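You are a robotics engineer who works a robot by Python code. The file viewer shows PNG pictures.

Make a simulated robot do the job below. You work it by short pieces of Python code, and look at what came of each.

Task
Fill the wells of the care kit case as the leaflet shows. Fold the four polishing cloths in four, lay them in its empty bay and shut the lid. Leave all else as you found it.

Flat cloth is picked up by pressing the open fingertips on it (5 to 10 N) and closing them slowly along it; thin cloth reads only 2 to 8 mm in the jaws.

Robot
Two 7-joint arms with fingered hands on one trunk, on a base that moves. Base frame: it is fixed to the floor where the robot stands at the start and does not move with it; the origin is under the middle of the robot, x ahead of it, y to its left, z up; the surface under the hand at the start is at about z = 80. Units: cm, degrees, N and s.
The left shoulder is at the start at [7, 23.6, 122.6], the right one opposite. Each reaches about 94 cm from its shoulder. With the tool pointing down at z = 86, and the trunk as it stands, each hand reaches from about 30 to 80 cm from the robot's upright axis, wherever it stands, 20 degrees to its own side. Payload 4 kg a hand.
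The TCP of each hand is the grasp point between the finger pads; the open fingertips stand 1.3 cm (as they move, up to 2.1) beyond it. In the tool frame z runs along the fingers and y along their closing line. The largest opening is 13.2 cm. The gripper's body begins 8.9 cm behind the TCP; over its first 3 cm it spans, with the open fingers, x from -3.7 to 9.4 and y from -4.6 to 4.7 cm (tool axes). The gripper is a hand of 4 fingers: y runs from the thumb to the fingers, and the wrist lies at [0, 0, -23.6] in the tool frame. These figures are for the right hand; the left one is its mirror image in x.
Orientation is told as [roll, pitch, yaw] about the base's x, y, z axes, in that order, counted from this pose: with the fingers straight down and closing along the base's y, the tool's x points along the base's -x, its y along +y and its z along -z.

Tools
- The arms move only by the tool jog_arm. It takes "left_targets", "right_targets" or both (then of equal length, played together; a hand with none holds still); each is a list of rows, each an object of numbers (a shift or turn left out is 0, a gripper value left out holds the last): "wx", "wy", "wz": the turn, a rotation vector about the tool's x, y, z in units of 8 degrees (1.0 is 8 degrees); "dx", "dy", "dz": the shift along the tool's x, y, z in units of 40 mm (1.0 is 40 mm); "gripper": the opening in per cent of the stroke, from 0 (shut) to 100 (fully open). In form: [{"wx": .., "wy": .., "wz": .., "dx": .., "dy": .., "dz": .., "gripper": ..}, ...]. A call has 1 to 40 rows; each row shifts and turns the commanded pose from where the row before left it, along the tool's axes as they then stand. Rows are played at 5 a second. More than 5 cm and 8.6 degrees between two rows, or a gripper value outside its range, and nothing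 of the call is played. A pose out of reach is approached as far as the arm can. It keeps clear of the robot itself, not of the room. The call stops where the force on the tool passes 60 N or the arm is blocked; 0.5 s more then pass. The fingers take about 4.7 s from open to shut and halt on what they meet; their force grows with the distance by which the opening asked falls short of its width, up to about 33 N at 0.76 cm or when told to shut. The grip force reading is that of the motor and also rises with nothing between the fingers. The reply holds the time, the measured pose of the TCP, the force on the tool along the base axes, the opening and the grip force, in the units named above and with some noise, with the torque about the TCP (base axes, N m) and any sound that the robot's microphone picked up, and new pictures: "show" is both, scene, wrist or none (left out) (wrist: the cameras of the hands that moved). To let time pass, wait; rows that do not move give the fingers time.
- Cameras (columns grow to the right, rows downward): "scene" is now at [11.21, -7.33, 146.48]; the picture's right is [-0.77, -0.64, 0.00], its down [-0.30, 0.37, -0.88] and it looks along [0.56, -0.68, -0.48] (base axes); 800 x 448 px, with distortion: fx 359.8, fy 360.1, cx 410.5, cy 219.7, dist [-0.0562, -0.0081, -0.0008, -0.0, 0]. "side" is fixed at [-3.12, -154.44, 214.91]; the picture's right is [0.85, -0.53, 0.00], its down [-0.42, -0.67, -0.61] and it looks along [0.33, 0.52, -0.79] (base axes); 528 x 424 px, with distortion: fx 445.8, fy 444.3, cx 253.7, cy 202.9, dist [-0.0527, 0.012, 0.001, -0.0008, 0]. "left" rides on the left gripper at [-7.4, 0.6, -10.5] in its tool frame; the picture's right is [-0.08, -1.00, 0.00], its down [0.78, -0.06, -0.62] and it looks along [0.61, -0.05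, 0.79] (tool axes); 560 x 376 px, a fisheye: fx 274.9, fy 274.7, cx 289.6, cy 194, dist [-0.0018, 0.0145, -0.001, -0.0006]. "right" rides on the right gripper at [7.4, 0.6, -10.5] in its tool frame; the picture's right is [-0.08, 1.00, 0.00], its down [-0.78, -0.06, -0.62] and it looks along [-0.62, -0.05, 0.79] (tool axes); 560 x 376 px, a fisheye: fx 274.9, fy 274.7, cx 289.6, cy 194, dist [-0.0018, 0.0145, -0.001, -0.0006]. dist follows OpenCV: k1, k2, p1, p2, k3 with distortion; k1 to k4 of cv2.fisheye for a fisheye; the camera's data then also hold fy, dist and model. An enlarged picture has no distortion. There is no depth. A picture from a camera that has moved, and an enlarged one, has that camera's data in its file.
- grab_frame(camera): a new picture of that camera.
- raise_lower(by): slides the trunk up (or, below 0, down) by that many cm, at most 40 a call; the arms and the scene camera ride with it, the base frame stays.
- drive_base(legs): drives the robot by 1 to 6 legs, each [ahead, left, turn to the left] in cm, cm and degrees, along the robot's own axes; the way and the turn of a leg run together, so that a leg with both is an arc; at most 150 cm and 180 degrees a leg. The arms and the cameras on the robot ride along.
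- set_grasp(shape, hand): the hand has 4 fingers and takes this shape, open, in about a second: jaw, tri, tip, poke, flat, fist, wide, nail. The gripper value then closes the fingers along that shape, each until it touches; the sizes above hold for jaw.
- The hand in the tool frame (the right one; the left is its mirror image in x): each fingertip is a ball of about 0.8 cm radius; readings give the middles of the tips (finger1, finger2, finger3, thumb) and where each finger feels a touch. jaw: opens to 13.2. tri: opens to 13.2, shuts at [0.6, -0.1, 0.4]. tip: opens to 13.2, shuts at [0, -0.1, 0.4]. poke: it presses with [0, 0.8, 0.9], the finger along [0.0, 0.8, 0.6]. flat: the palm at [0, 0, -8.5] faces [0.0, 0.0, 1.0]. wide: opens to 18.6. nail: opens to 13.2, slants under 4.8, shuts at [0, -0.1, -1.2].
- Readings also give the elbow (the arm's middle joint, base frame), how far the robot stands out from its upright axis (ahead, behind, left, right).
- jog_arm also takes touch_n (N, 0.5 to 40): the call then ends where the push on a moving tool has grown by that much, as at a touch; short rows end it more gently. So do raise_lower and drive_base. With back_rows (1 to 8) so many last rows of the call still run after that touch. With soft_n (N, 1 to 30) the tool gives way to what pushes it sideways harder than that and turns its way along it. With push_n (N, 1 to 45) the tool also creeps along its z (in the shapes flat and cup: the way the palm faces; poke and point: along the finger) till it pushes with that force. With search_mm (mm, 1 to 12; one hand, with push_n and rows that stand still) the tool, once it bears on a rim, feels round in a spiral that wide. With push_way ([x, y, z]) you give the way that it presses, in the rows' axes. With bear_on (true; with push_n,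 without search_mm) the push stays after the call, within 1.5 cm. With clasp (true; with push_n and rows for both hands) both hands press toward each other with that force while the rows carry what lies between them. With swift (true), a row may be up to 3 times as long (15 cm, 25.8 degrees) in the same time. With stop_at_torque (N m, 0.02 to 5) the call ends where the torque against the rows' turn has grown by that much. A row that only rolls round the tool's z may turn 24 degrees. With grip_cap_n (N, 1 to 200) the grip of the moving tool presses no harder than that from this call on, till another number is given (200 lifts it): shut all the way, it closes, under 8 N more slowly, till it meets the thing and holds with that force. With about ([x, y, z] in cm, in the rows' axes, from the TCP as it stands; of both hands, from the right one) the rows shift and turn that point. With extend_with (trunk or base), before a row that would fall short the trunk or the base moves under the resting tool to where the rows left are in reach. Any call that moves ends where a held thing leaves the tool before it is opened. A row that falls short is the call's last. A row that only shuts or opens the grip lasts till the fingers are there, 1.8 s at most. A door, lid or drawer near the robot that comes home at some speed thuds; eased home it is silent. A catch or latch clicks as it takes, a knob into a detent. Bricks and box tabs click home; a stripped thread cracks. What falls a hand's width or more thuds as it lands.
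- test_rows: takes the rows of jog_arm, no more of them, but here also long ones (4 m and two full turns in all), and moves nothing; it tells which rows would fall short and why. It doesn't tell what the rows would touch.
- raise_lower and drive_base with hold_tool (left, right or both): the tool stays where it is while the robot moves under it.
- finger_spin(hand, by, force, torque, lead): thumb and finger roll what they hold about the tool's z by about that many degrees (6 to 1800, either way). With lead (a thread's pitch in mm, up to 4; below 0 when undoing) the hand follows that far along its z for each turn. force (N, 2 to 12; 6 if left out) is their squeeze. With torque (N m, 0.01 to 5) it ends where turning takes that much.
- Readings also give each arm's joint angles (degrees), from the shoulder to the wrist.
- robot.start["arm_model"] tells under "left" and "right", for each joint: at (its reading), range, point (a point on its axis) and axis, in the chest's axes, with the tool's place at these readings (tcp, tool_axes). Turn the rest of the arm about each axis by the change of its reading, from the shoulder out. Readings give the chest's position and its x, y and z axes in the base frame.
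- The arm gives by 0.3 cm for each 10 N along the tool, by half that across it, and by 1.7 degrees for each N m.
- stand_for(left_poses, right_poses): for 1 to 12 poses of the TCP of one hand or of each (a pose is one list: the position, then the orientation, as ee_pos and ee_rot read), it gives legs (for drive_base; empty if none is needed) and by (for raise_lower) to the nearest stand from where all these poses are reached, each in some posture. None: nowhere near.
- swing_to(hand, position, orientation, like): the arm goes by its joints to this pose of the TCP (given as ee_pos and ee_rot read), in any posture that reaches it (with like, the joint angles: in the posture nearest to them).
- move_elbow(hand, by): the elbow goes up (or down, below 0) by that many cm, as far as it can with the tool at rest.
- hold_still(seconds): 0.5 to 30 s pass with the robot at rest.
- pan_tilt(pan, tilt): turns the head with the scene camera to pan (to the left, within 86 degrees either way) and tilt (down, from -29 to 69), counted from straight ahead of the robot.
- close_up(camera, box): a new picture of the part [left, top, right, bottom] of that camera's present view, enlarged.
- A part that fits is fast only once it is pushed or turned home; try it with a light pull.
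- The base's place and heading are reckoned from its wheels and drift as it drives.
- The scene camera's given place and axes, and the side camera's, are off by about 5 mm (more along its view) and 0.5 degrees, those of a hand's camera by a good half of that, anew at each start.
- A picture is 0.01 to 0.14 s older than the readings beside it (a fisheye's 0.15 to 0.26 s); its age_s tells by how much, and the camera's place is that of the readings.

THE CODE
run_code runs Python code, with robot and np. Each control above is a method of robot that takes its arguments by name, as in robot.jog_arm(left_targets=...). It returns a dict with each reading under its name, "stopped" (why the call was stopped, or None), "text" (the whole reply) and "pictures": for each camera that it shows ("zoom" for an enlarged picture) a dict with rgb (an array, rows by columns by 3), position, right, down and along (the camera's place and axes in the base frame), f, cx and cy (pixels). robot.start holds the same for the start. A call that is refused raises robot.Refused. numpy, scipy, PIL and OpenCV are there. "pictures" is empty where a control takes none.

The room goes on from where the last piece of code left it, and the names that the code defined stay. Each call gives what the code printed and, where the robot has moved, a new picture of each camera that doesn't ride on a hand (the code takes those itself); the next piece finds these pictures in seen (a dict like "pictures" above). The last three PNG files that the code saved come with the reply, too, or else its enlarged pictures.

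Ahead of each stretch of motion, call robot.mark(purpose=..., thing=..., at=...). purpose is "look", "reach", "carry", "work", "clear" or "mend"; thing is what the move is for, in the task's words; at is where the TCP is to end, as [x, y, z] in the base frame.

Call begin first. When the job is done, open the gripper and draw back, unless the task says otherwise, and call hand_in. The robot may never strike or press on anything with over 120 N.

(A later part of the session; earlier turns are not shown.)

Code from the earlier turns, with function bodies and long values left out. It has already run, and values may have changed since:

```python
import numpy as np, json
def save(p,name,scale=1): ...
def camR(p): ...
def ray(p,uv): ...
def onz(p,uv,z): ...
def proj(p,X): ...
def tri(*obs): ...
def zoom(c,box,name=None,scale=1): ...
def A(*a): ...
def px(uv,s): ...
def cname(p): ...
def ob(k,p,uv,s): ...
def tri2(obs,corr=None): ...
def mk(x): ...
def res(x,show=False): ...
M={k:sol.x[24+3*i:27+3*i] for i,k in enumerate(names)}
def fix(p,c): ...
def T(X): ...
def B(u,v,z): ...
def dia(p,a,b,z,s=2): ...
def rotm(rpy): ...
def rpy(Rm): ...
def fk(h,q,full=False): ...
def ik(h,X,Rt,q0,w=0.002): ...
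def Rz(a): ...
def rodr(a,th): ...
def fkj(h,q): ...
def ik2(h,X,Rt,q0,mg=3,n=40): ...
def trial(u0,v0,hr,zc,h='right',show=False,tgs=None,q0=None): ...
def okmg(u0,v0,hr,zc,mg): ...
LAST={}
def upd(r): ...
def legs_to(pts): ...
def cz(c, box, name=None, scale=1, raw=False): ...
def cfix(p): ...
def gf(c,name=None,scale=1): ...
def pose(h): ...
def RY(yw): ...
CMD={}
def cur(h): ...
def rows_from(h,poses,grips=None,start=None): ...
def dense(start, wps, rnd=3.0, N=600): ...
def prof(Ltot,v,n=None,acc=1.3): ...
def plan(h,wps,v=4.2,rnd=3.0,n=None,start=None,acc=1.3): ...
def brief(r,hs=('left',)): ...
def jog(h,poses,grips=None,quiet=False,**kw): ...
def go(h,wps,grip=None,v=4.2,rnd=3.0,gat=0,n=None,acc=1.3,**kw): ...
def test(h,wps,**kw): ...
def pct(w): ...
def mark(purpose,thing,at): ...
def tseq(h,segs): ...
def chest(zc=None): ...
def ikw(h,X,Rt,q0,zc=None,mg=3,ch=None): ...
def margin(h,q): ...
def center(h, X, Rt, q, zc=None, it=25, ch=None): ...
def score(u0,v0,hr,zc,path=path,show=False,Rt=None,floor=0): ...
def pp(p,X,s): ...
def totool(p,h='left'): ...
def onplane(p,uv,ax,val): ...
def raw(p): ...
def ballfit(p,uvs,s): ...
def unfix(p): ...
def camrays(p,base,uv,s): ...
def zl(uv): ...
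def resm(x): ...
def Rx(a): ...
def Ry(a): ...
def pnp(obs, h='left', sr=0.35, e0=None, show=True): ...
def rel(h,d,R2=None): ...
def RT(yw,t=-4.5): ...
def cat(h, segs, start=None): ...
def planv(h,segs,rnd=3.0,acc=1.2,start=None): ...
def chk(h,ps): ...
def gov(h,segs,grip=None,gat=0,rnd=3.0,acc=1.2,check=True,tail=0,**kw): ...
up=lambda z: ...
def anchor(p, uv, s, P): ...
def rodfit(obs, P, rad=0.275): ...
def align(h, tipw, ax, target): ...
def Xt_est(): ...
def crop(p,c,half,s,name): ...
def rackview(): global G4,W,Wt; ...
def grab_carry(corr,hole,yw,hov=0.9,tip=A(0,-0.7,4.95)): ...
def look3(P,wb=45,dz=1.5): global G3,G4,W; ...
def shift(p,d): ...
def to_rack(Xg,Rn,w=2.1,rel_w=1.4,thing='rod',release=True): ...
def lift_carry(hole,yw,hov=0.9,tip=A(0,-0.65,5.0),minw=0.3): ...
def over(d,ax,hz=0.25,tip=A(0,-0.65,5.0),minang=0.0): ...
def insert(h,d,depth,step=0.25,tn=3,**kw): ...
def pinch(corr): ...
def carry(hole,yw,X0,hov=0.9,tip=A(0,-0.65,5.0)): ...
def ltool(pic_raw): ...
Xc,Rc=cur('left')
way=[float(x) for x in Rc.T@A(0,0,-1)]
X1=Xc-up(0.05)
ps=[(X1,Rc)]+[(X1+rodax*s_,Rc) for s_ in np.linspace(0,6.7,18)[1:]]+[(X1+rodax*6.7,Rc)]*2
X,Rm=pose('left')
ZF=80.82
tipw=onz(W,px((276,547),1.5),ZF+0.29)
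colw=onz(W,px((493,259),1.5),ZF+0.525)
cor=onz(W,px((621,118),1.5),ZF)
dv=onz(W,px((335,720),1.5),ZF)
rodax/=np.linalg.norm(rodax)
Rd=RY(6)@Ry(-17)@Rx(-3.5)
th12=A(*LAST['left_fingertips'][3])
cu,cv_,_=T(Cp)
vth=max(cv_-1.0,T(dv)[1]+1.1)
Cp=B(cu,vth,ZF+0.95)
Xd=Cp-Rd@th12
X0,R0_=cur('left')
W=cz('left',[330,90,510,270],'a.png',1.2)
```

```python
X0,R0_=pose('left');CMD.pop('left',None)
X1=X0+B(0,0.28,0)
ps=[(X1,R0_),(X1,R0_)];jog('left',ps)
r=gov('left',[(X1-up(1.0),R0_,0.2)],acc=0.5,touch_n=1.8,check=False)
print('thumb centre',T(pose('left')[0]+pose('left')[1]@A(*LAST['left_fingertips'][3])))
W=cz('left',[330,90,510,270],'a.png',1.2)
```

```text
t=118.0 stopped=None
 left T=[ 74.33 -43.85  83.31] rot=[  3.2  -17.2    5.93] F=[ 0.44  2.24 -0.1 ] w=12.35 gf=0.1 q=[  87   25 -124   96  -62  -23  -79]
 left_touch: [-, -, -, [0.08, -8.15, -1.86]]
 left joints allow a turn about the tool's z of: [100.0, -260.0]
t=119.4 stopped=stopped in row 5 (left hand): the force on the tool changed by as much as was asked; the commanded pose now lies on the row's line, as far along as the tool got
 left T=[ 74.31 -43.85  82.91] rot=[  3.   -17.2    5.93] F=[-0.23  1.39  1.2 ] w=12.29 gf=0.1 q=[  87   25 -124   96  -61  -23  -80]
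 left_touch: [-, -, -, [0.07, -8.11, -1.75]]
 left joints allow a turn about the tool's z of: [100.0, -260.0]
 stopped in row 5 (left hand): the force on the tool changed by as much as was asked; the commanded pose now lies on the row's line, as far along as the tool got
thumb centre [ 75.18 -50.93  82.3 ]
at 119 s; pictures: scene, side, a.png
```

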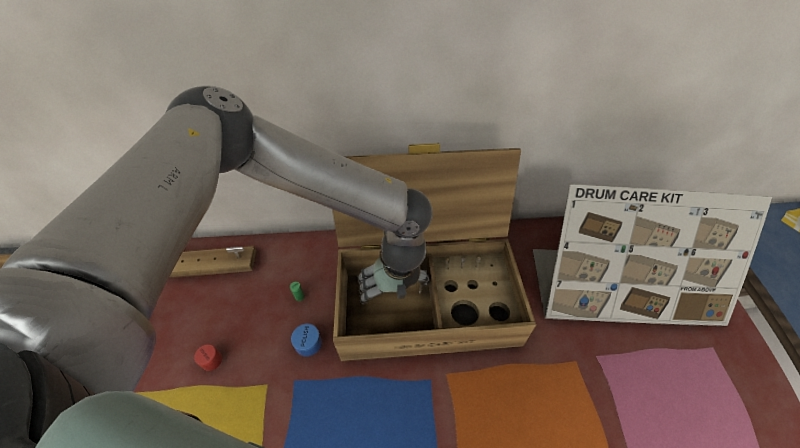

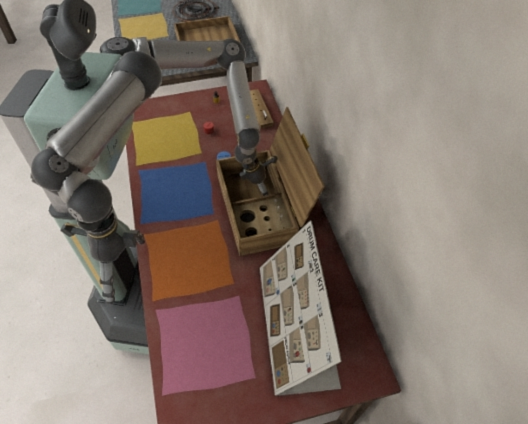

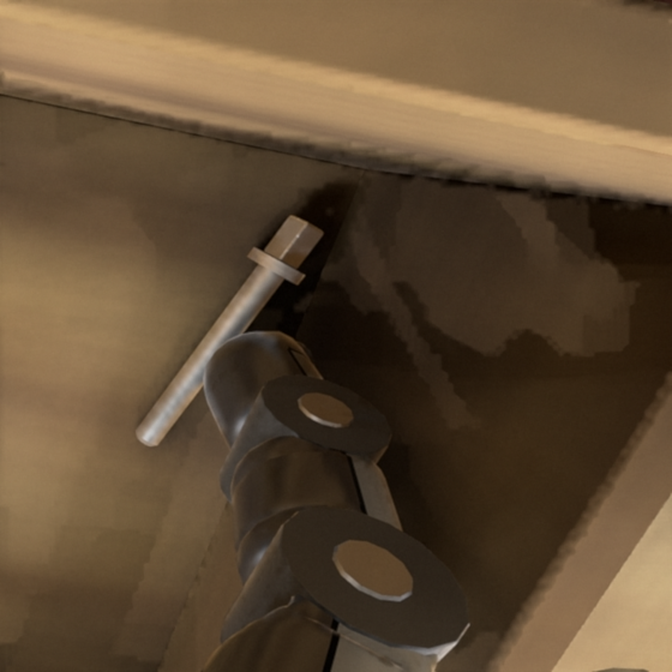

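```python
X0,R0_=pose('left');CMD.pop('left',None)
mark('mend','fallen rod',X0+B(-0.3,1.2,-0.3))
n=12
ps=[(X0+B(-0.3*i/n,0.1+1.1*i/n,-min(0.3,0.12+0.04*i)),R0_) for i in range(1,n+1)];g=[pct(12.3-5.3*i/n) for i in range(1,n+1)]
r=jog('left',ps+[ps[-1]]*2,g+[None]*2);print(r['left_fingertips'])
W=cz('left',[290,90,470,270],'a.png',1.3)
Ga2=cz('scene',[350,250,465,330],'b.png',1.0)
```

```text
t=123.5 stopped=stopped in row 14 (left hand): the held thing left the tool; the commanded pose is now the measured one
 left T=[ 74.06 -42.7   82.7 ] rot=[  3.4  -17.1    5.83] F=[0.07 0.76 2.7 ] w=6.59 gf=0.1 q=[  87   26 -124   97  -61  -24  -80]
 left_touch: [-, -, [2.75, 4.6, 1.45], -]
 left joints allow a turn about the tool's z of: [100.0, -260.0]
 stopped in row 14 (left hand): the held thing left the tool; the commanded pose is now the measured one
[[-2.28, 4.09, 0.5], [0.06, 4.27, 0.48], [2.25, 4.52, 0.57], [0.02, -4.0, 0.5]]
at 123 s; pictures: scene, side, a.png, b.png
```

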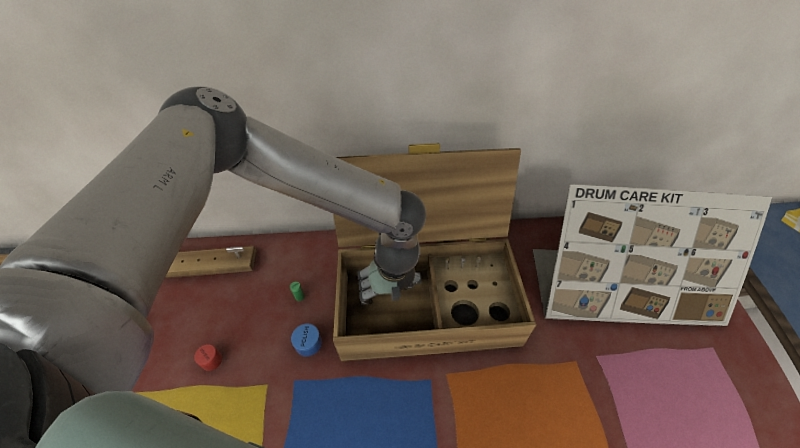

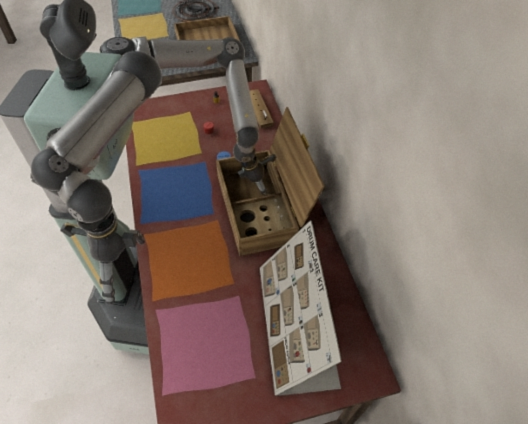

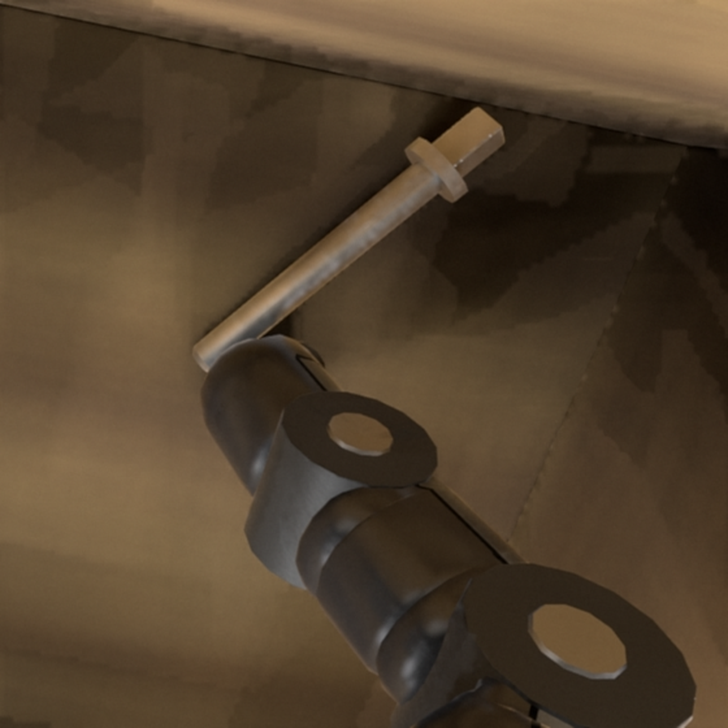

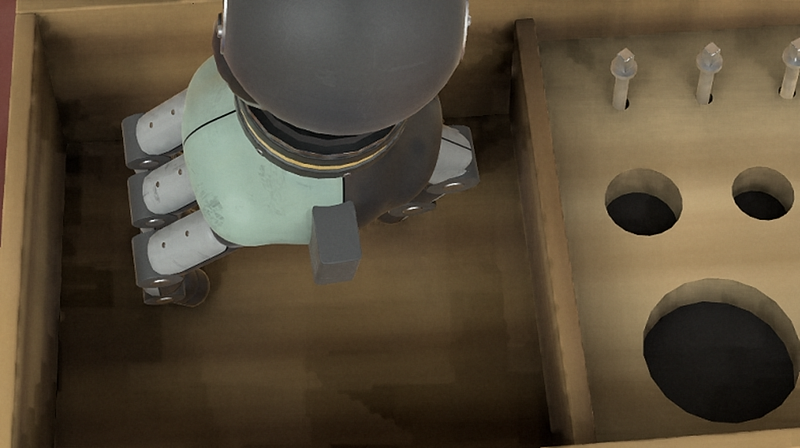

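```python
ZF=80.85
def rodpos(W,t,c,h,s):
    a=onz(W,px(t,s),ZF+0.29);b=onz(W,px(c,s),ZF+0.525);e=onz(W,px(h,s),ZF+0.58);d=T(a-b)
    print('tip',T(a),'collar',T(b),'end',T(e),'len',np.linalg.norm(a-b).round(2),'phi',np.degrees(np.arctan2(d[1],-d[0])).round(1));return a,b,e
tipw,colw,endw=rodpos(W,(202,360),(437,170),(488,126),1.3)
print('divider',T(onz(W,px((512,535),1.3),ZF)),T(onz(W,px((668,195),1.3),ZF)))
print('thumb',T(pose('left')[0]+pose('left')[1]@A(*LAST['left_fingertips'][3])))
```

```text
tip [ 74.85 -46.11  81.14] collar [ 78.34 -48.56  81.38] end [ 79.05 -49.01  81.43] len 4.27 phi 35.0
divider [ 72.82 -52.26  80.85] [ 78.68 -52.26  80.85]
thumb [ 74.66 -46.63  81.99]
at 123 s; pictures: none, as the robot has not moved
```

```python
X0,R0_=pose('left');CMD.pop('left',None)
Rq=RY(180)@Ry(1.5)@Rx(-1)
Xq=B(75.5,-44.75,ZF+1.46)
mark('mend','fallen rod',Xq)
segs=[(X0+B(-0.6,-0.3,1.6),R0_,1.2),(B(69.5,-42.8,87),RY(40)@Ry(-5),4),(B(69.5,-42.8,87.5),RY(110),4.4),(B(72,-43.8,86.5),Rq,4.4),(Xq+up(2.0),Rq,1.5)]
r=gov('left',segs,grip=pct(9.0),gat=14,rnd=[0.8,2,2,1.5],tail=2);print(r['left_fingertips'])
W=cz('left',[130,80,330,280],'a.png',1.6)
Ga2=cz('scene',[330,200,480,340],'b.png',1.0)
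```

```text
t=130.0 stopped=None
 left T=[ 75.52 -44.76  84.26] rot=[  1.     1.5  180.13] F=[-0.09  0.6   0.4 ] w=8.67 gf=0.1 q=[  77   33 -101   85  -69  -11   73]
 left joints allow a turn about the tool's z of: [260.0, -100.0]
[[-2.32, 5.22, 0.47], [0.0, 5.13, 0.54], [2.26, 5.16, 0.54], [0.03, -5.45, 0.4]]
at 130 s; pictures: scene, side, a.png, b.png
```

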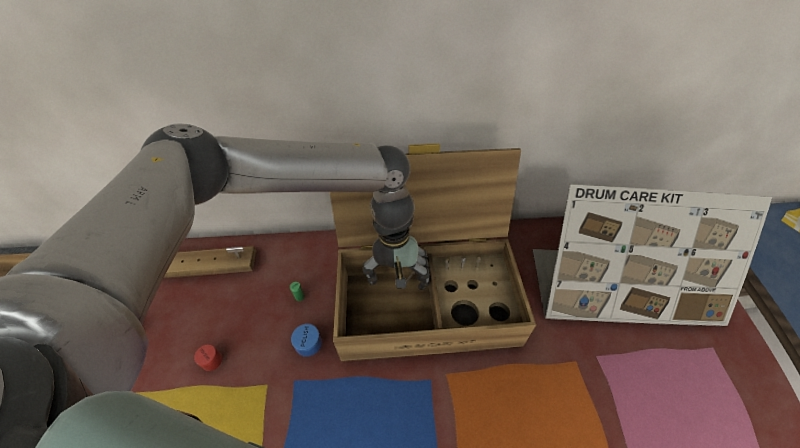

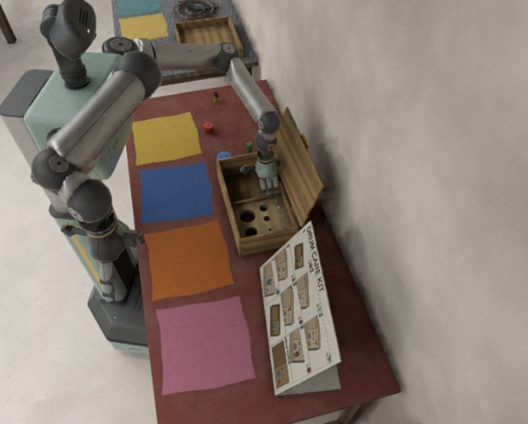

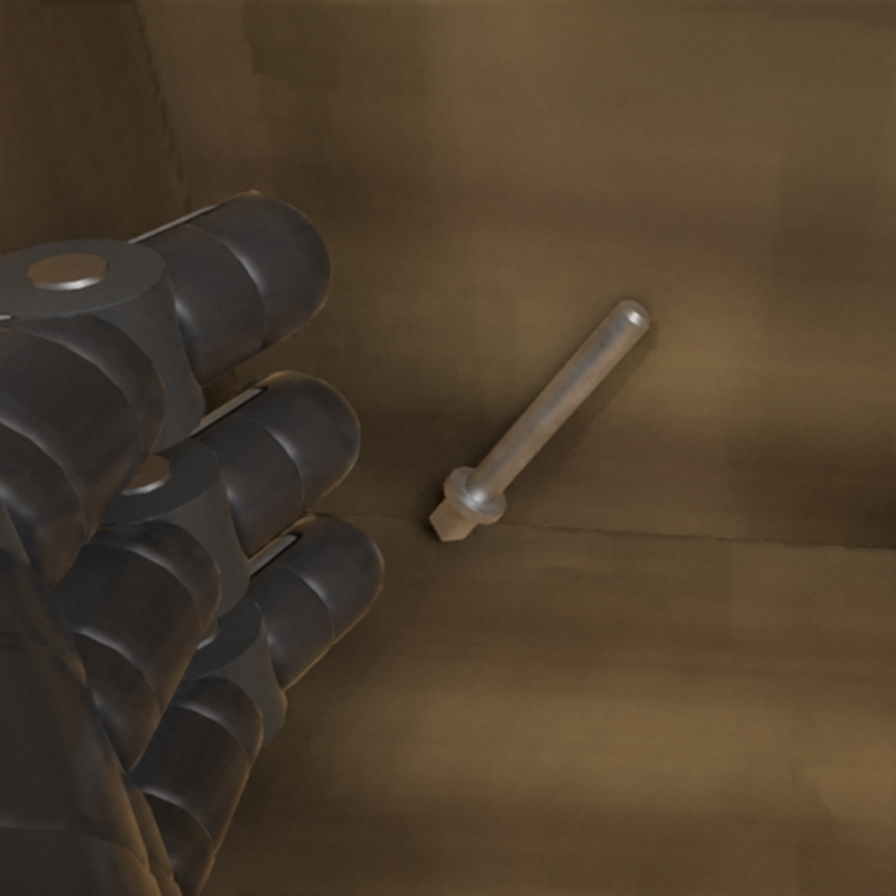

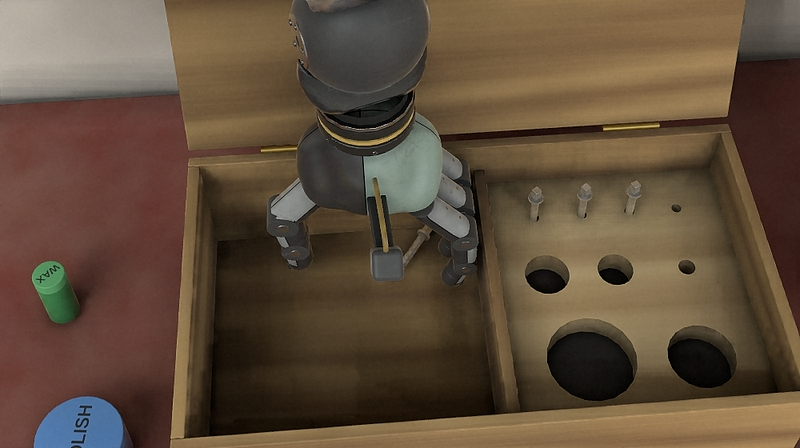

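```python
tipw,colw,endw=rodpos(W,(633,317),(474,496),(447,526),1.6)
print('divider',T(onz(W,px((185,200),1.6),ZF)),'back',T(onz(W,px((380,518),1.6),ZF)),T(onz(W,px((880,547),1.6),ZF)))
X,Rm=pose('left');print([T(X+Rm@A(*t)) for t in LAST['left_fingertips']])
```

```text
tip [ 75.   -45.91  81.14] collar [ 78.41 -48.41  81.38] end [ 79.06 -48.9   81.43] len 4.23 phi 36.3
divider [ 73.92 -52.16  80.85] back [ 79.5  -50.23  80.85] [ 79.3  -41.49  80.85]
[array([ 73.23, -49.99,  83.82]), array([ 75.55, -49.9 ,  83.81]), array([ 77.81, -49.92,  83.87]), array([ 75.55, -39.32,  83.77])]
at 130 s; pictures: none, as the robot has not moved
```

```python
X0,R0_=cur('left');X1=X0+B(0.2,-0.05,0)
r=gov('left',[(X1-up(1.4),R0_,0.5),(X1-up(2.6),R0_,0.2)],rnd=0.3,acc=0.5,touch_n=1.8,check=False)
X0,R0_=pose('left');CMD.pop('left',None)
n=12;g=[pct(8.7-6.2*i/n) for i in range(1,n+1)]
r=jog('left',[(X0,R0_)]*(n+2),g+[None]*2,grip_cap_n=6);print(r['left_fingertips'])
W=cz('left',[210,100,370,260],'a.png',1.5)
```

```text
t=132.4 stopped=stopped in row 9 (left hand): the force on the tool changed by as much as was asked; the commanded pose now lies on the row's line, as far along as the tool got
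 left T=[ 75.67 -44.85  82.27] rot=[  1.     1.6  180.13] F=[-0.09  0.29  0.3 ] w=8.9 gf=0.0 q=[  75   32 -102   82  -67  -11   72]
 left joints allow a turn about the tool's z of: [260.0, -110.0]
 stopped in row 9 (left hand): the force on the tool changed by as much as was asked; the commanded pose now lies on the row's line, as far along as the tool got
t=136.9 stopped=None
 left T=[ 75.67 -44.85  82.32] rot=[  1.1    1.5  180.13] F=[ 0.47 -0.16  2.3 ] w=2.5 gf=0.1 q=[  75   32 -102   82  -67  -11   72]
 left_touch: [[-2.83, 1.95, 1.33], -, -, -]
 left joints allow a turn about the tool's z of: [260.0, -110.0]
[[-2.26, 1.97, 0.45], [0.07, 1.99, 0.49], [2.34, 2.03, 0.51], [-0.03, -2.13, 0.32]]
at 137 s; pictures: scene, side, a.png
```

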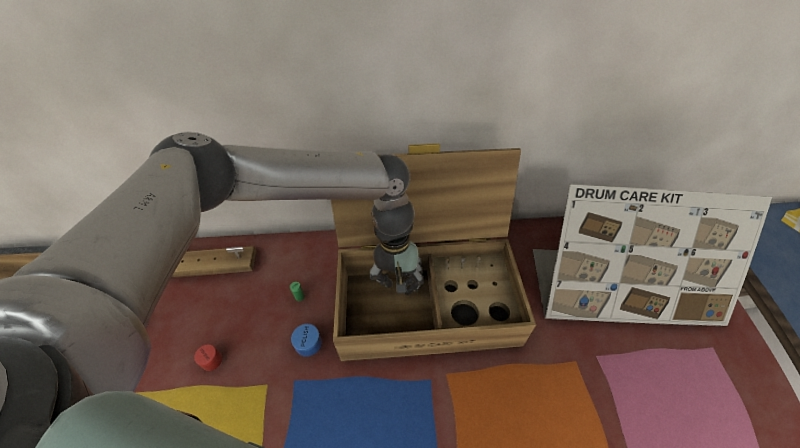

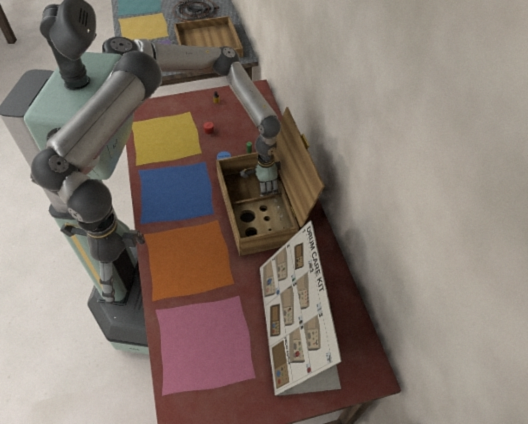

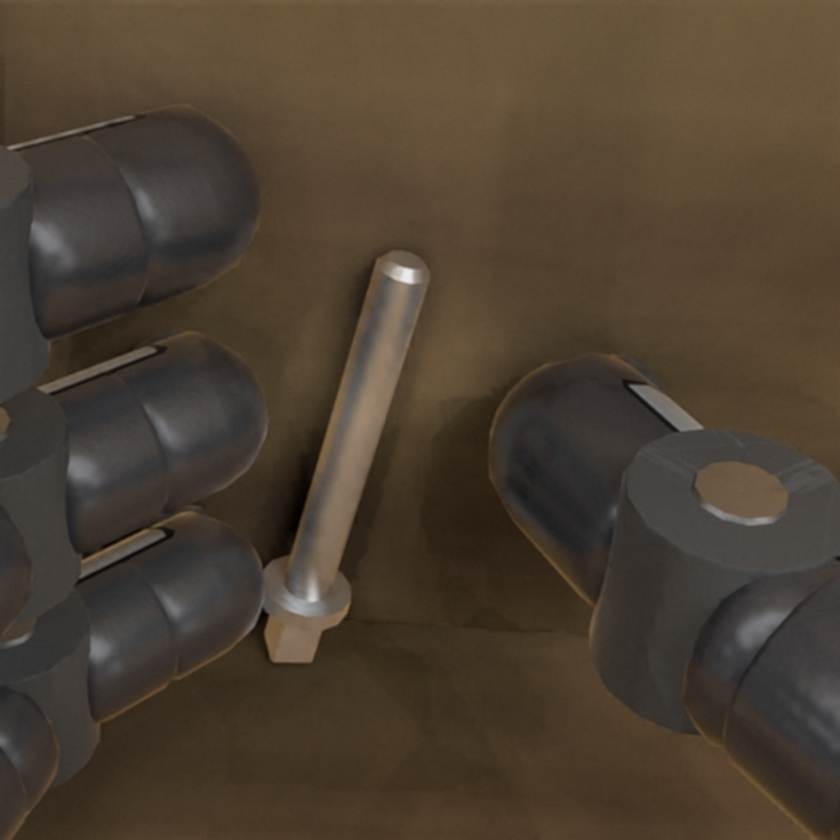

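```python
X0,R0_=cur('left')
r=jog('left',[(X0,R0_)]*7,[pct(1.9),pct(1.3),0,0,0,0,0],grip_cap_n=5);print(r['left_fingertips'])
W=cz('left',[210,100,370,260],'a.png',1.5)
```

```text
t=138.0 stopped=stopped in row 3 (left hand): the held thing left the tool; the commanded pose is now the measured one
 left T=[ 75.66 -44.81  82.24] rot=[  1.     1.6  180.13] F=[0.41 0.03 0.4 ] w=1.98 gf=5.0 q=[  75   32 -102   82  -67  -11   72]
 left joints allow a turn about the tool's z of: [260.0, -110.0]
 stopped in row 3 (left hand): the held thing left the tool; the commanded pose is now the measured one
[[-2.32, 1.66, 0.44], [-0.01, 1.6, 0.46], [2.34, 1.7, 0.49], [0.02, -1.5, 0.18]]
at 138 s; pictures: scene, side, a.png
```

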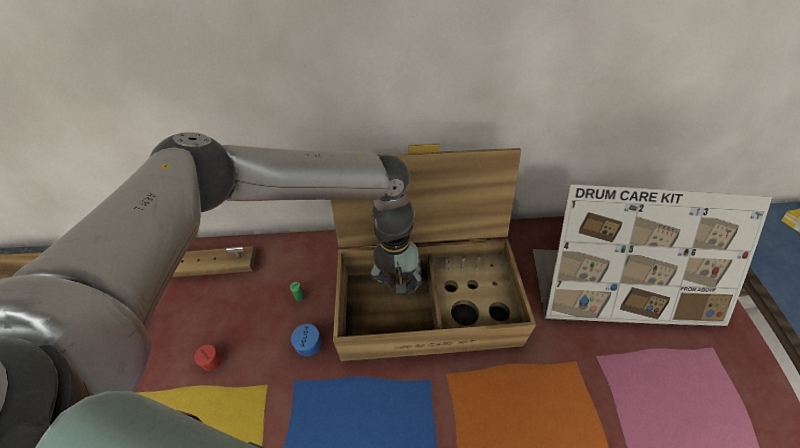

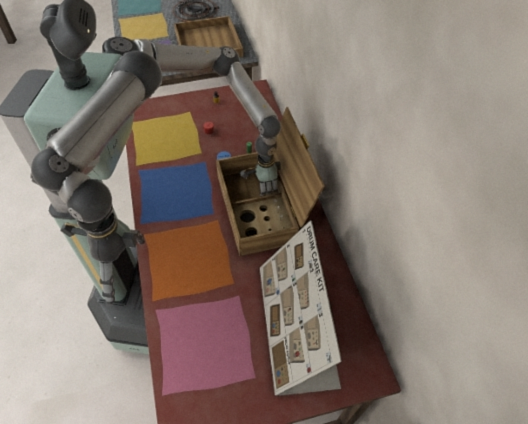

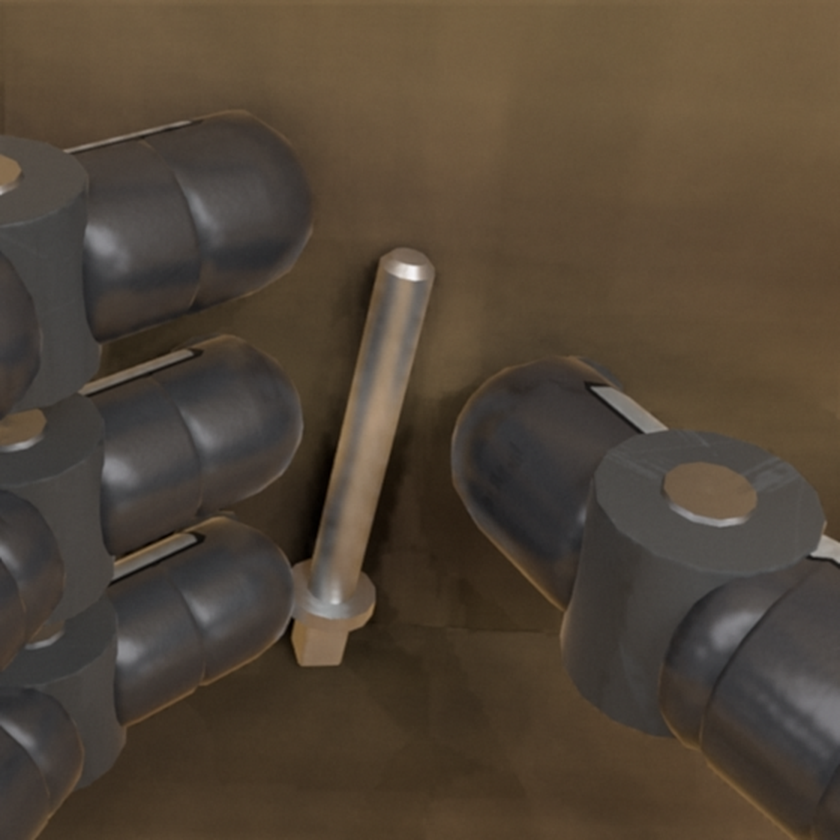

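```python
X0,R0_=pose('left');CMD.pop('left',None)
R1=RY(180)@Ry(0)@Rx(-5);X1=X0+B(0.1,0,-0.1)
r=jog('left',[(X1,R1)]*5,[None,0,0,0,0],grip_cap_n=5);print(r['left_fingertips'])
W=cz('left',[210,100,370,260],'a.png',1.5)
```

```text
t=140.0 stopped=None
 left T=[ 75.78 -44.74  82.31] rot=[  5.     0.3  180.23] F=[-0.11  1.33  4.6 ] w=0.0 gf=4.6 q=[  74   35 -100   83  -64   -9   69]
 left_touch: [-, [-0.12, 0.11, 0.89], [2.61, -0.23, 0.69], [0.15, -0.47, 0.89]]
 left joints allow a turn about the tool's z of: [260.0, -110.0]
[[-2.36, 0.1, 0.38], [-0.02, 0.52, 0.56], [2.32, 0.38, 0.55], [-0.02, -0.66, 0.32]]
at 140 s; pictures: scene, side, a.png
```

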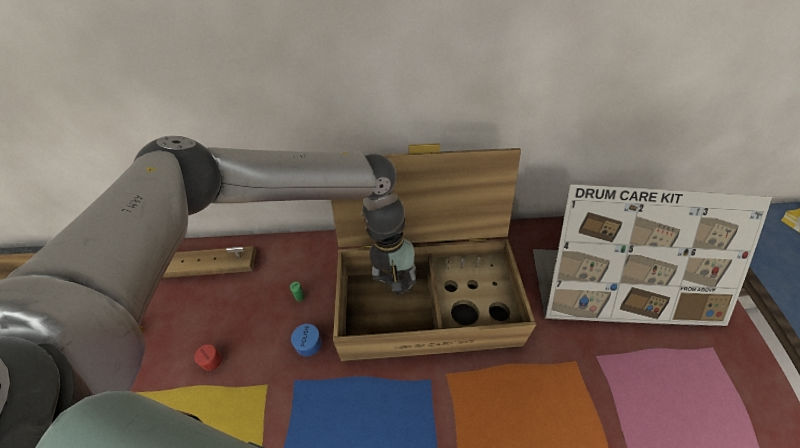

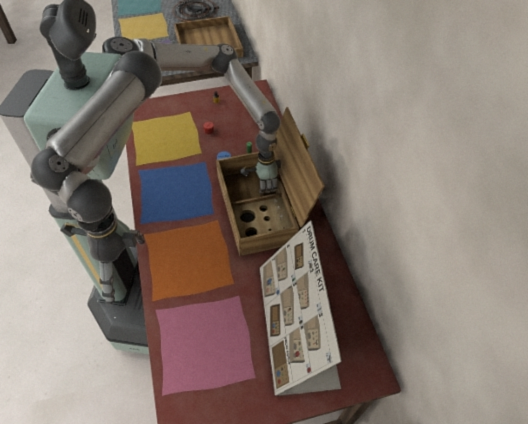

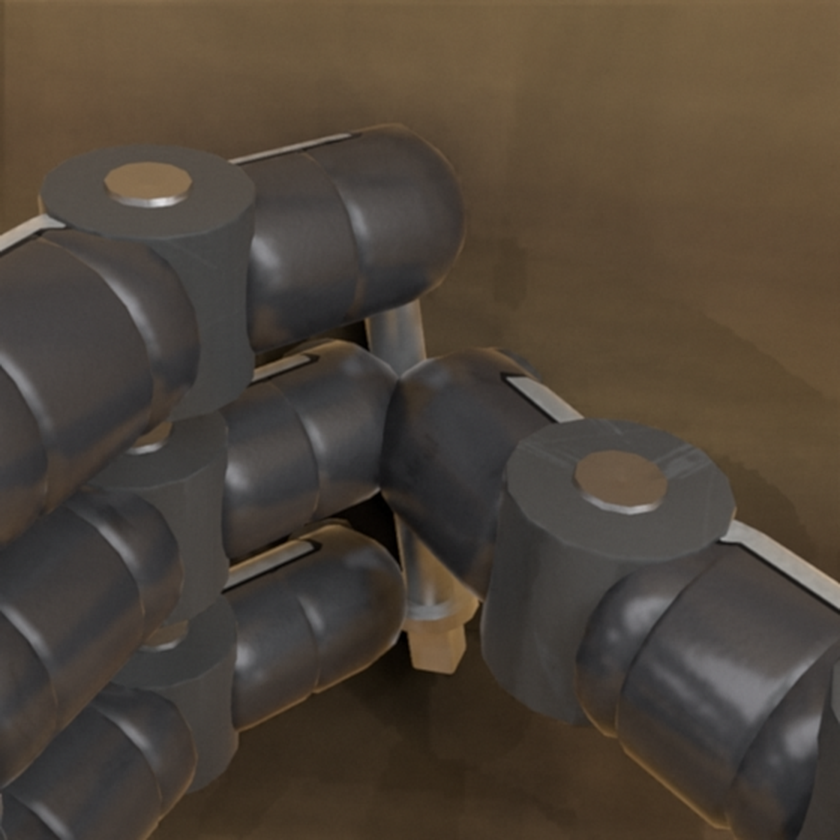

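```python
X0,R0_=pose('left');CMD.pop('left',None);way=[float(x) for x in R0_.T@A(0,0,-1)]
mark('mend','fallen rod',X0+B(-8.5,-0.4,0))
ps=[(X0+B(-8.5,-0.4,0)*f,R0_) for f in prof(8.5,0.6,acc=0.2)];ps+=[ps[-1]]*2
r=jog('left',ps,push_n=3.5,push_way=way);print(r['left_fingertips'])
W=cz('left',[210,100,370,260],'a.png',1.2)
Ga2=cz('scene',[330,230,480,360],'b.png',1.0)
```

```text
t=144.0 stopped=None
 left T=[ 67.36 -45.13  82.32] rot=[  5.    -0.1  180.23] F=[1.14 0.05 4.1 ] w=0.0 gf=5.0 q=[ 71  37 -99  99 -66 -18  81]
 left_touch: [-, [-0.03, 0.08, 0.76], -, [0.12, -0.12, 0.69]]
 left joints allow a turn about the tool's z of: [270.0, -100.0]
[[-2.36, 0.1, 0.38], [-0.02, 0.64, 0.59], [2.31, 0.23, 0.43], [0.07, -0.55, 0.13]]
at 144 s; pictures: scene, side, a.png, b.png
```

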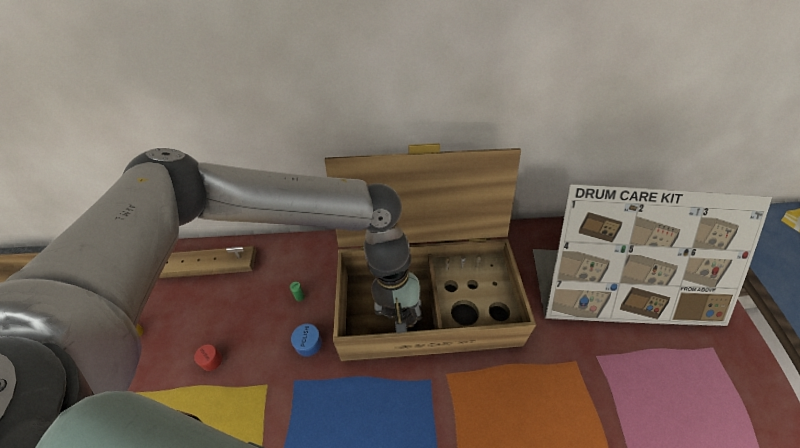

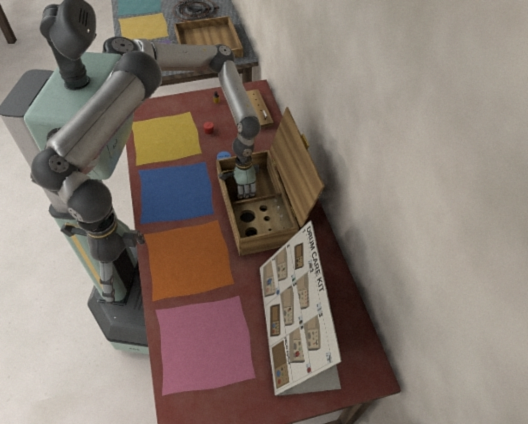

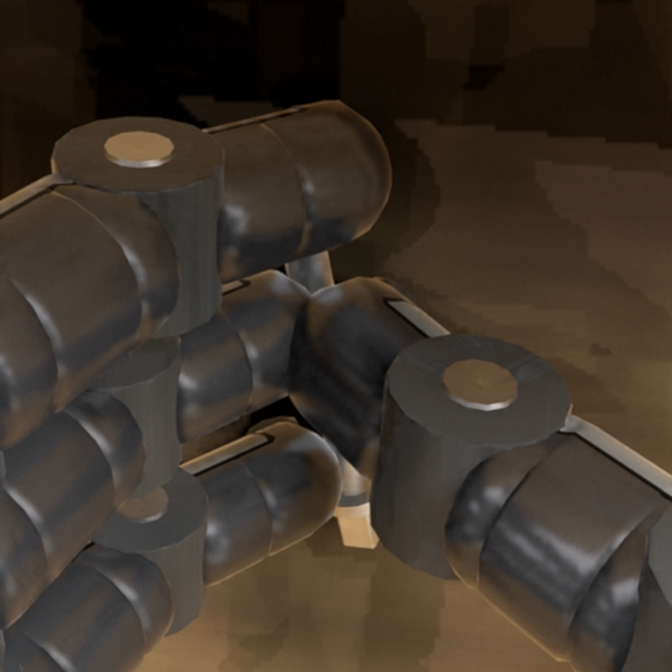

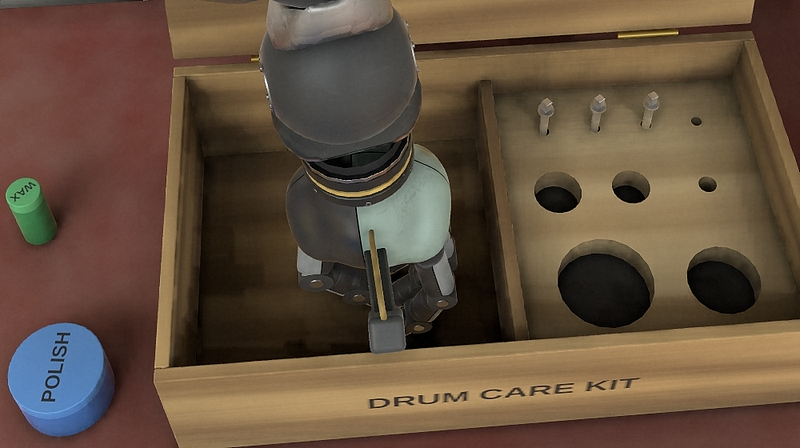

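```python
X0,R0_=pose('left');CMD.pop('left',None)
mark('mend','fallen rod',B(68.7,-45,81))
r=jog('left',[(X0,R0_),(X0+up(0.1),R0_),(X0+up(0.3),R0_)],[pct(1.0),pct(1.8),pct(2.6)],quiet=True)
Rp=RY(0)@Ry(3)
r=gov('left',[(X0+up(2.5),R0_,1.5),(B(68,-44.5,91),RY(110),4.4),(B(68,-44.8,93),Rp,4.4)],rnd=[1,2],tail=1)
r=upd(robot.set_grasp(shape='nail',hand='left'));print(r['left_fingertips'])
W=cz('left',[230,60,350,180],'a.png',1.4)
Ga2=cz('scene',[360,270,450,345],'b.png',1.0)
Rk=RY(28)@Ry(-79);Xk=M['rod1 h']+B(0.45,-0.6,-0.35)+up(2.1)-Rk@A(0,0,-1.1)
r=tseq('left',[[(B(68.7,-45,81),Rp),(B(68.7,-45,94),Rp),(B(71,-30,96),RY(10)@Ry(-20)),(B(78,-8,95),RY(22)@Ry(-55)),(Xk+up(5),Rk),(Xk,Rk)]])
print(center('left',Xk,Rk,A(70,50,-110,80,-50,-50,-90)))
```

```text
t=151.7 stopped=None
 left T=[ 67.85 -44.81  92.9 ] rot=[ 0.1   2.8  -0.37] F=[-0.25  0.45  0.3 ] w=2.56 gf=0.1 q=[  97   32 -117  106  -66    2  -86]
 left joints allow a turn about the tool's z of: [90.0, -260.0]
[[-2.32, 9.46, -0.67], [0.04, 7.19, 0.65], [2.28, 9.51, -0.73], [-0.03, -7.24, 0.52]]
left hand would fall short: row 5, 6 (row 5: joint 7 at its end (1 is at the shoulder); short by 20.2 cm and 23.0 degrees; another posture of the arm reaches the last pose; with extend_with the robot looks for a place from which the rows are in reach)
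(array([  40.42,   67.08, -123.4 ,   67.78,   51.53,  -58.08, -152.07]), np.float64(19.93426558790253))
at 153 s; pictures: scene, side, a.png, b.png
```

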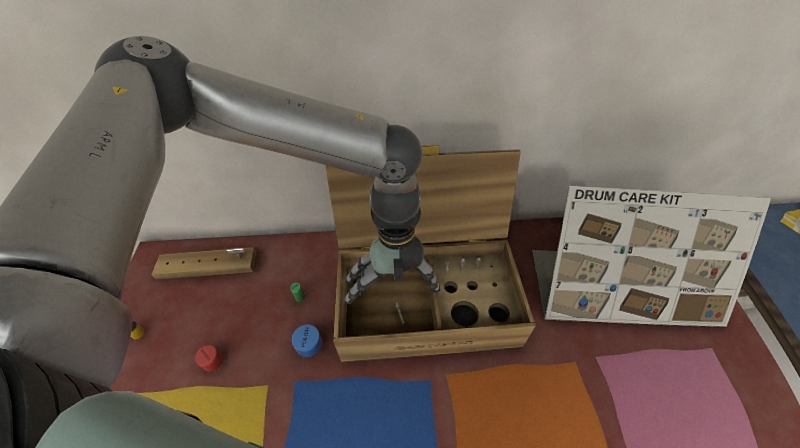

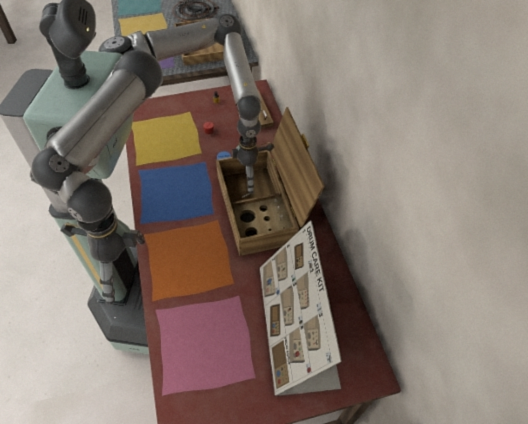

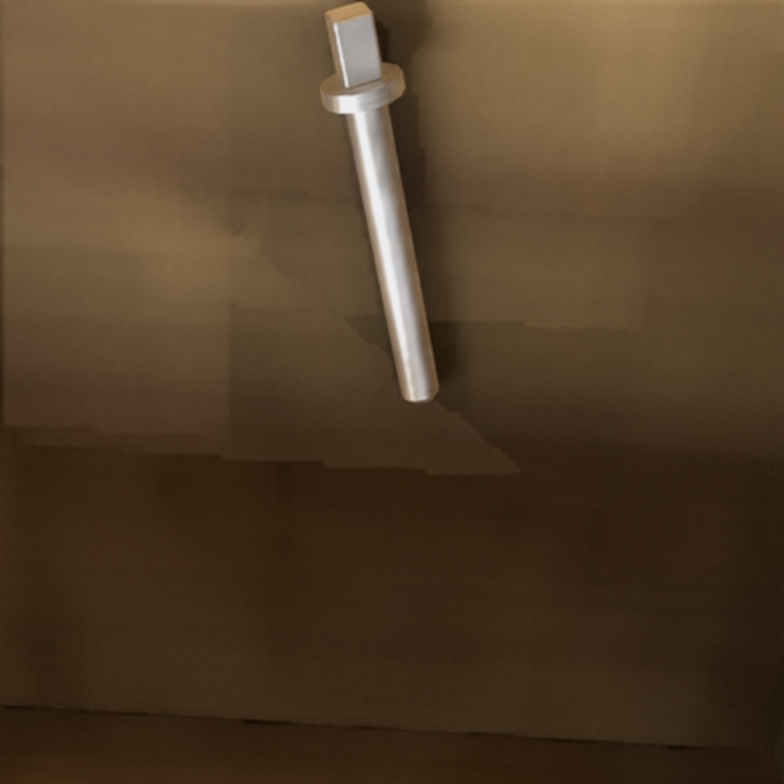

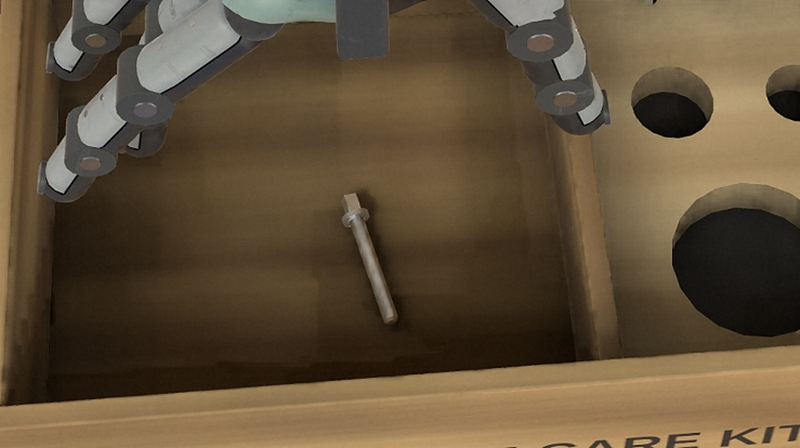

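```python
tipw,colw,endw=rodpos(W,(421,392),(362,90),(348,10),1.4)
Rp=RY(12)@Ry(3)
def rackpose(az,pit,hole='rod1 h',hz=2.1):
    Rk=RY(az)@Ry(-pit);return M[hole]+B(0.45,-0.6,-0.35)+up(hz)-Rk@A(0,0,-1.1),Rk
base=[(B(68.7,-45,81),Rp),(B(68.7,-45,94),Rp)]
for az in (28,36,45):
    Xk,Rk=rackpose(az,79)
    for name,mid in {'a':[(B(71,-30,96),RY(30)@Ry(-10)),(B(78,-8,95),RY(az+15)@Ry(-50))],'b':[(B(72,-35,97),RY(10)@Ry(-45)),(B(78,-12,95),RY(20)@Ry(-75))],'c':[(B(71,-30,96),RY(45)),(B(76,-12,95),RY(70)@Ry(-30)),(B(80,2,93),RY(60)@Ry(-70))]}.items():
        print(az,name,end=': ');r=tseq('left',[base+mid+[(Xk+up(5),Rk),(Xk,Rk)]])
```

```text
tip [ 66.16 -45.66  81.14] collar [ 70.18 -44.55  81.38] end [ 71.09 -44.32  81.43] len 4.18 phi -15.4
28 a: every row is in reach
28 b: left hand would fall short: row 4, 5, 6 (row 4: joint 3, 5 at its end (1 is at the shoulder); short by 22.1 cm and 29.0 degrees; another posture of the arm reaches the last pose; with extend_with the robot looks for a place from which the rows are in reach)
28 c: left hand would fall short: row 5, 6, 7 (row 5: joint 3, 5 at its end (1 is at the shoulder); short by 8.3 cm and 23.0 degrees; another posture of the arm reaches the last pose; with extend_with the robot looks for a place from which the rows are in reach)
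36 a: left hand would fall short: row 4, 5 (row 4: joint 3, 5 at its end (1 is at the shoulder); short by 1.5 cm and 3.0 degrees; another posture of the arm reaches the last pose; with extend_with the robot looks for a place from which the rows are in reach)
36 b: left hand would fall short: row 4, 5, 6 (row 4: joint 3, 5 at its end (1 is at the shoulder); short by 22.1 cm and 29.0 degrees; another posture of the arm reaches the last pose; with extend_with the robot looks for a place from which the rows are in reach)
36 c: left hand would fall short: row 5, 6 (row 5: joint 3, 5 at its end (1 is at the shoulder); short by 8.3 cm and 23.0 degrees; another posture of the arm reaches the last pose; with extend_with the robot looks for a place from which the rows are in reach)
45 a: left hand would fall short: row 4, 5 (row 4: joint 3, 5 at its end (1 is at the shoulder); short by 2.6 cm and 6.0 degrees; another posture of the arm reaches the last pose; with extend_with the robot looks for a place from which the rows are in reach)
45 b: left hand would fall short: row 4, 5, 6 (row 4: joint 3, 5 at its end (1 is at the shoulder); short by 22.1 cm and 29.0 degrees; another posture of the arm reaches the last pose; with extend_with the robot looks for a place from which the rows are in reach)
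45 c: left hand would fall short: row 5, 6 (row 5: joint 3, 5 at its end (1 is at the shoulder); short by 8.3 cm and 23.0 degrees; another posture of the arm reaches the last pose; with extend_with the robot looks for a place from which the rows are in reach)
at 153 s; pictures: scene, side
```

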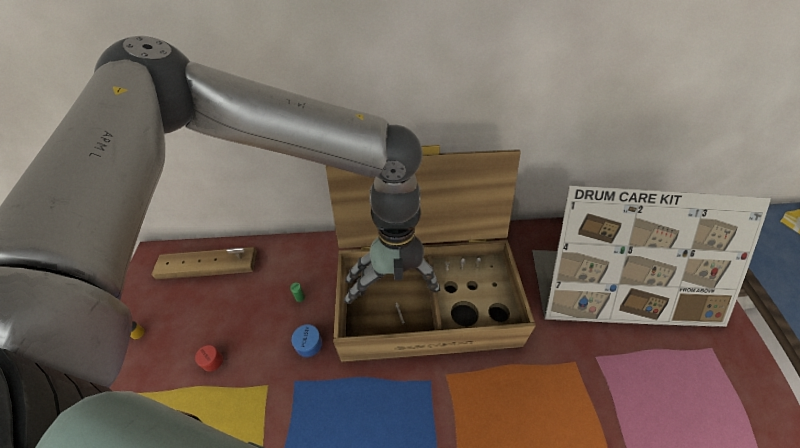

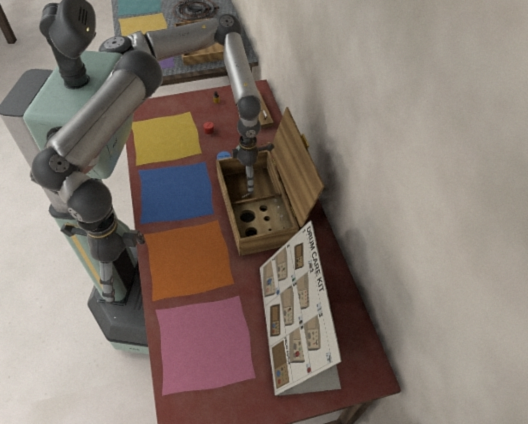

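```python
rodax=(tipw-colw);rodax[2]=0;rodax/=np.linalg.norm(rodax)
Gp=tipw-rodax*2.9;Gp[2]=ZF
Rp=RY(15.4)@Ry(2)
mark('mend','fallen rod',Gp)
X0,R0_=cur('left');X1=Gp+up(9.5)
ps=plan('left',[(X1,Rp)],n=10,acc=0.1,v=0.4);ps+=[ps[-1]]*2
r=jog('left',ps,[pct(1.7)]+[None]*11);print(r['left_fingertips'])
r=gov('left',[(Gp+up(2.5),Rp,1.0)],acc=0.6,tail=2,touch_n=3);print(r['left_fingertips'])
G1=gf('left','a.png',1.6)
W=cz('left',[220,100,360,240],'b.png',1.5)
```

```text
t=155.5 stopped=None
 left T=[ 68.83 -44.86  90.24] rot=[ 0.    1.7  15.13] F=[0.1  0.35 0.4 ] w=1.82 gf=0.1 q=[  93   32 -116  103  -65   -1  -74]
 left joints allow a turn about the tool's z of: [110.0, -250.0]
[[-2.36, 10.08, -1.06], [0.04, 1.39, -1.21], [2.34, 10.08, -1.11], [0.06, -2.09, -1.41]]
t=159.0 stopped=None
 left T=[ 68.88 -44.89  83.26] rot=[ 0.    1.6  15.13] F=[0.03 0.22 0.6 ] w=1.66 gf=0.0 q=[  85   30 -119   95  -59   -5  -78]
 left joints allow a turn about the tool's z of: [100.0, -260.0]
[[-2.39, 10.06, -1.06], [0.06, 1.62, -1.08], [2.31, 10.25, -1.21], [0.01, -1.86, -1.21]]
at 159 s; pictures: scene, side, a.png, b.png
```

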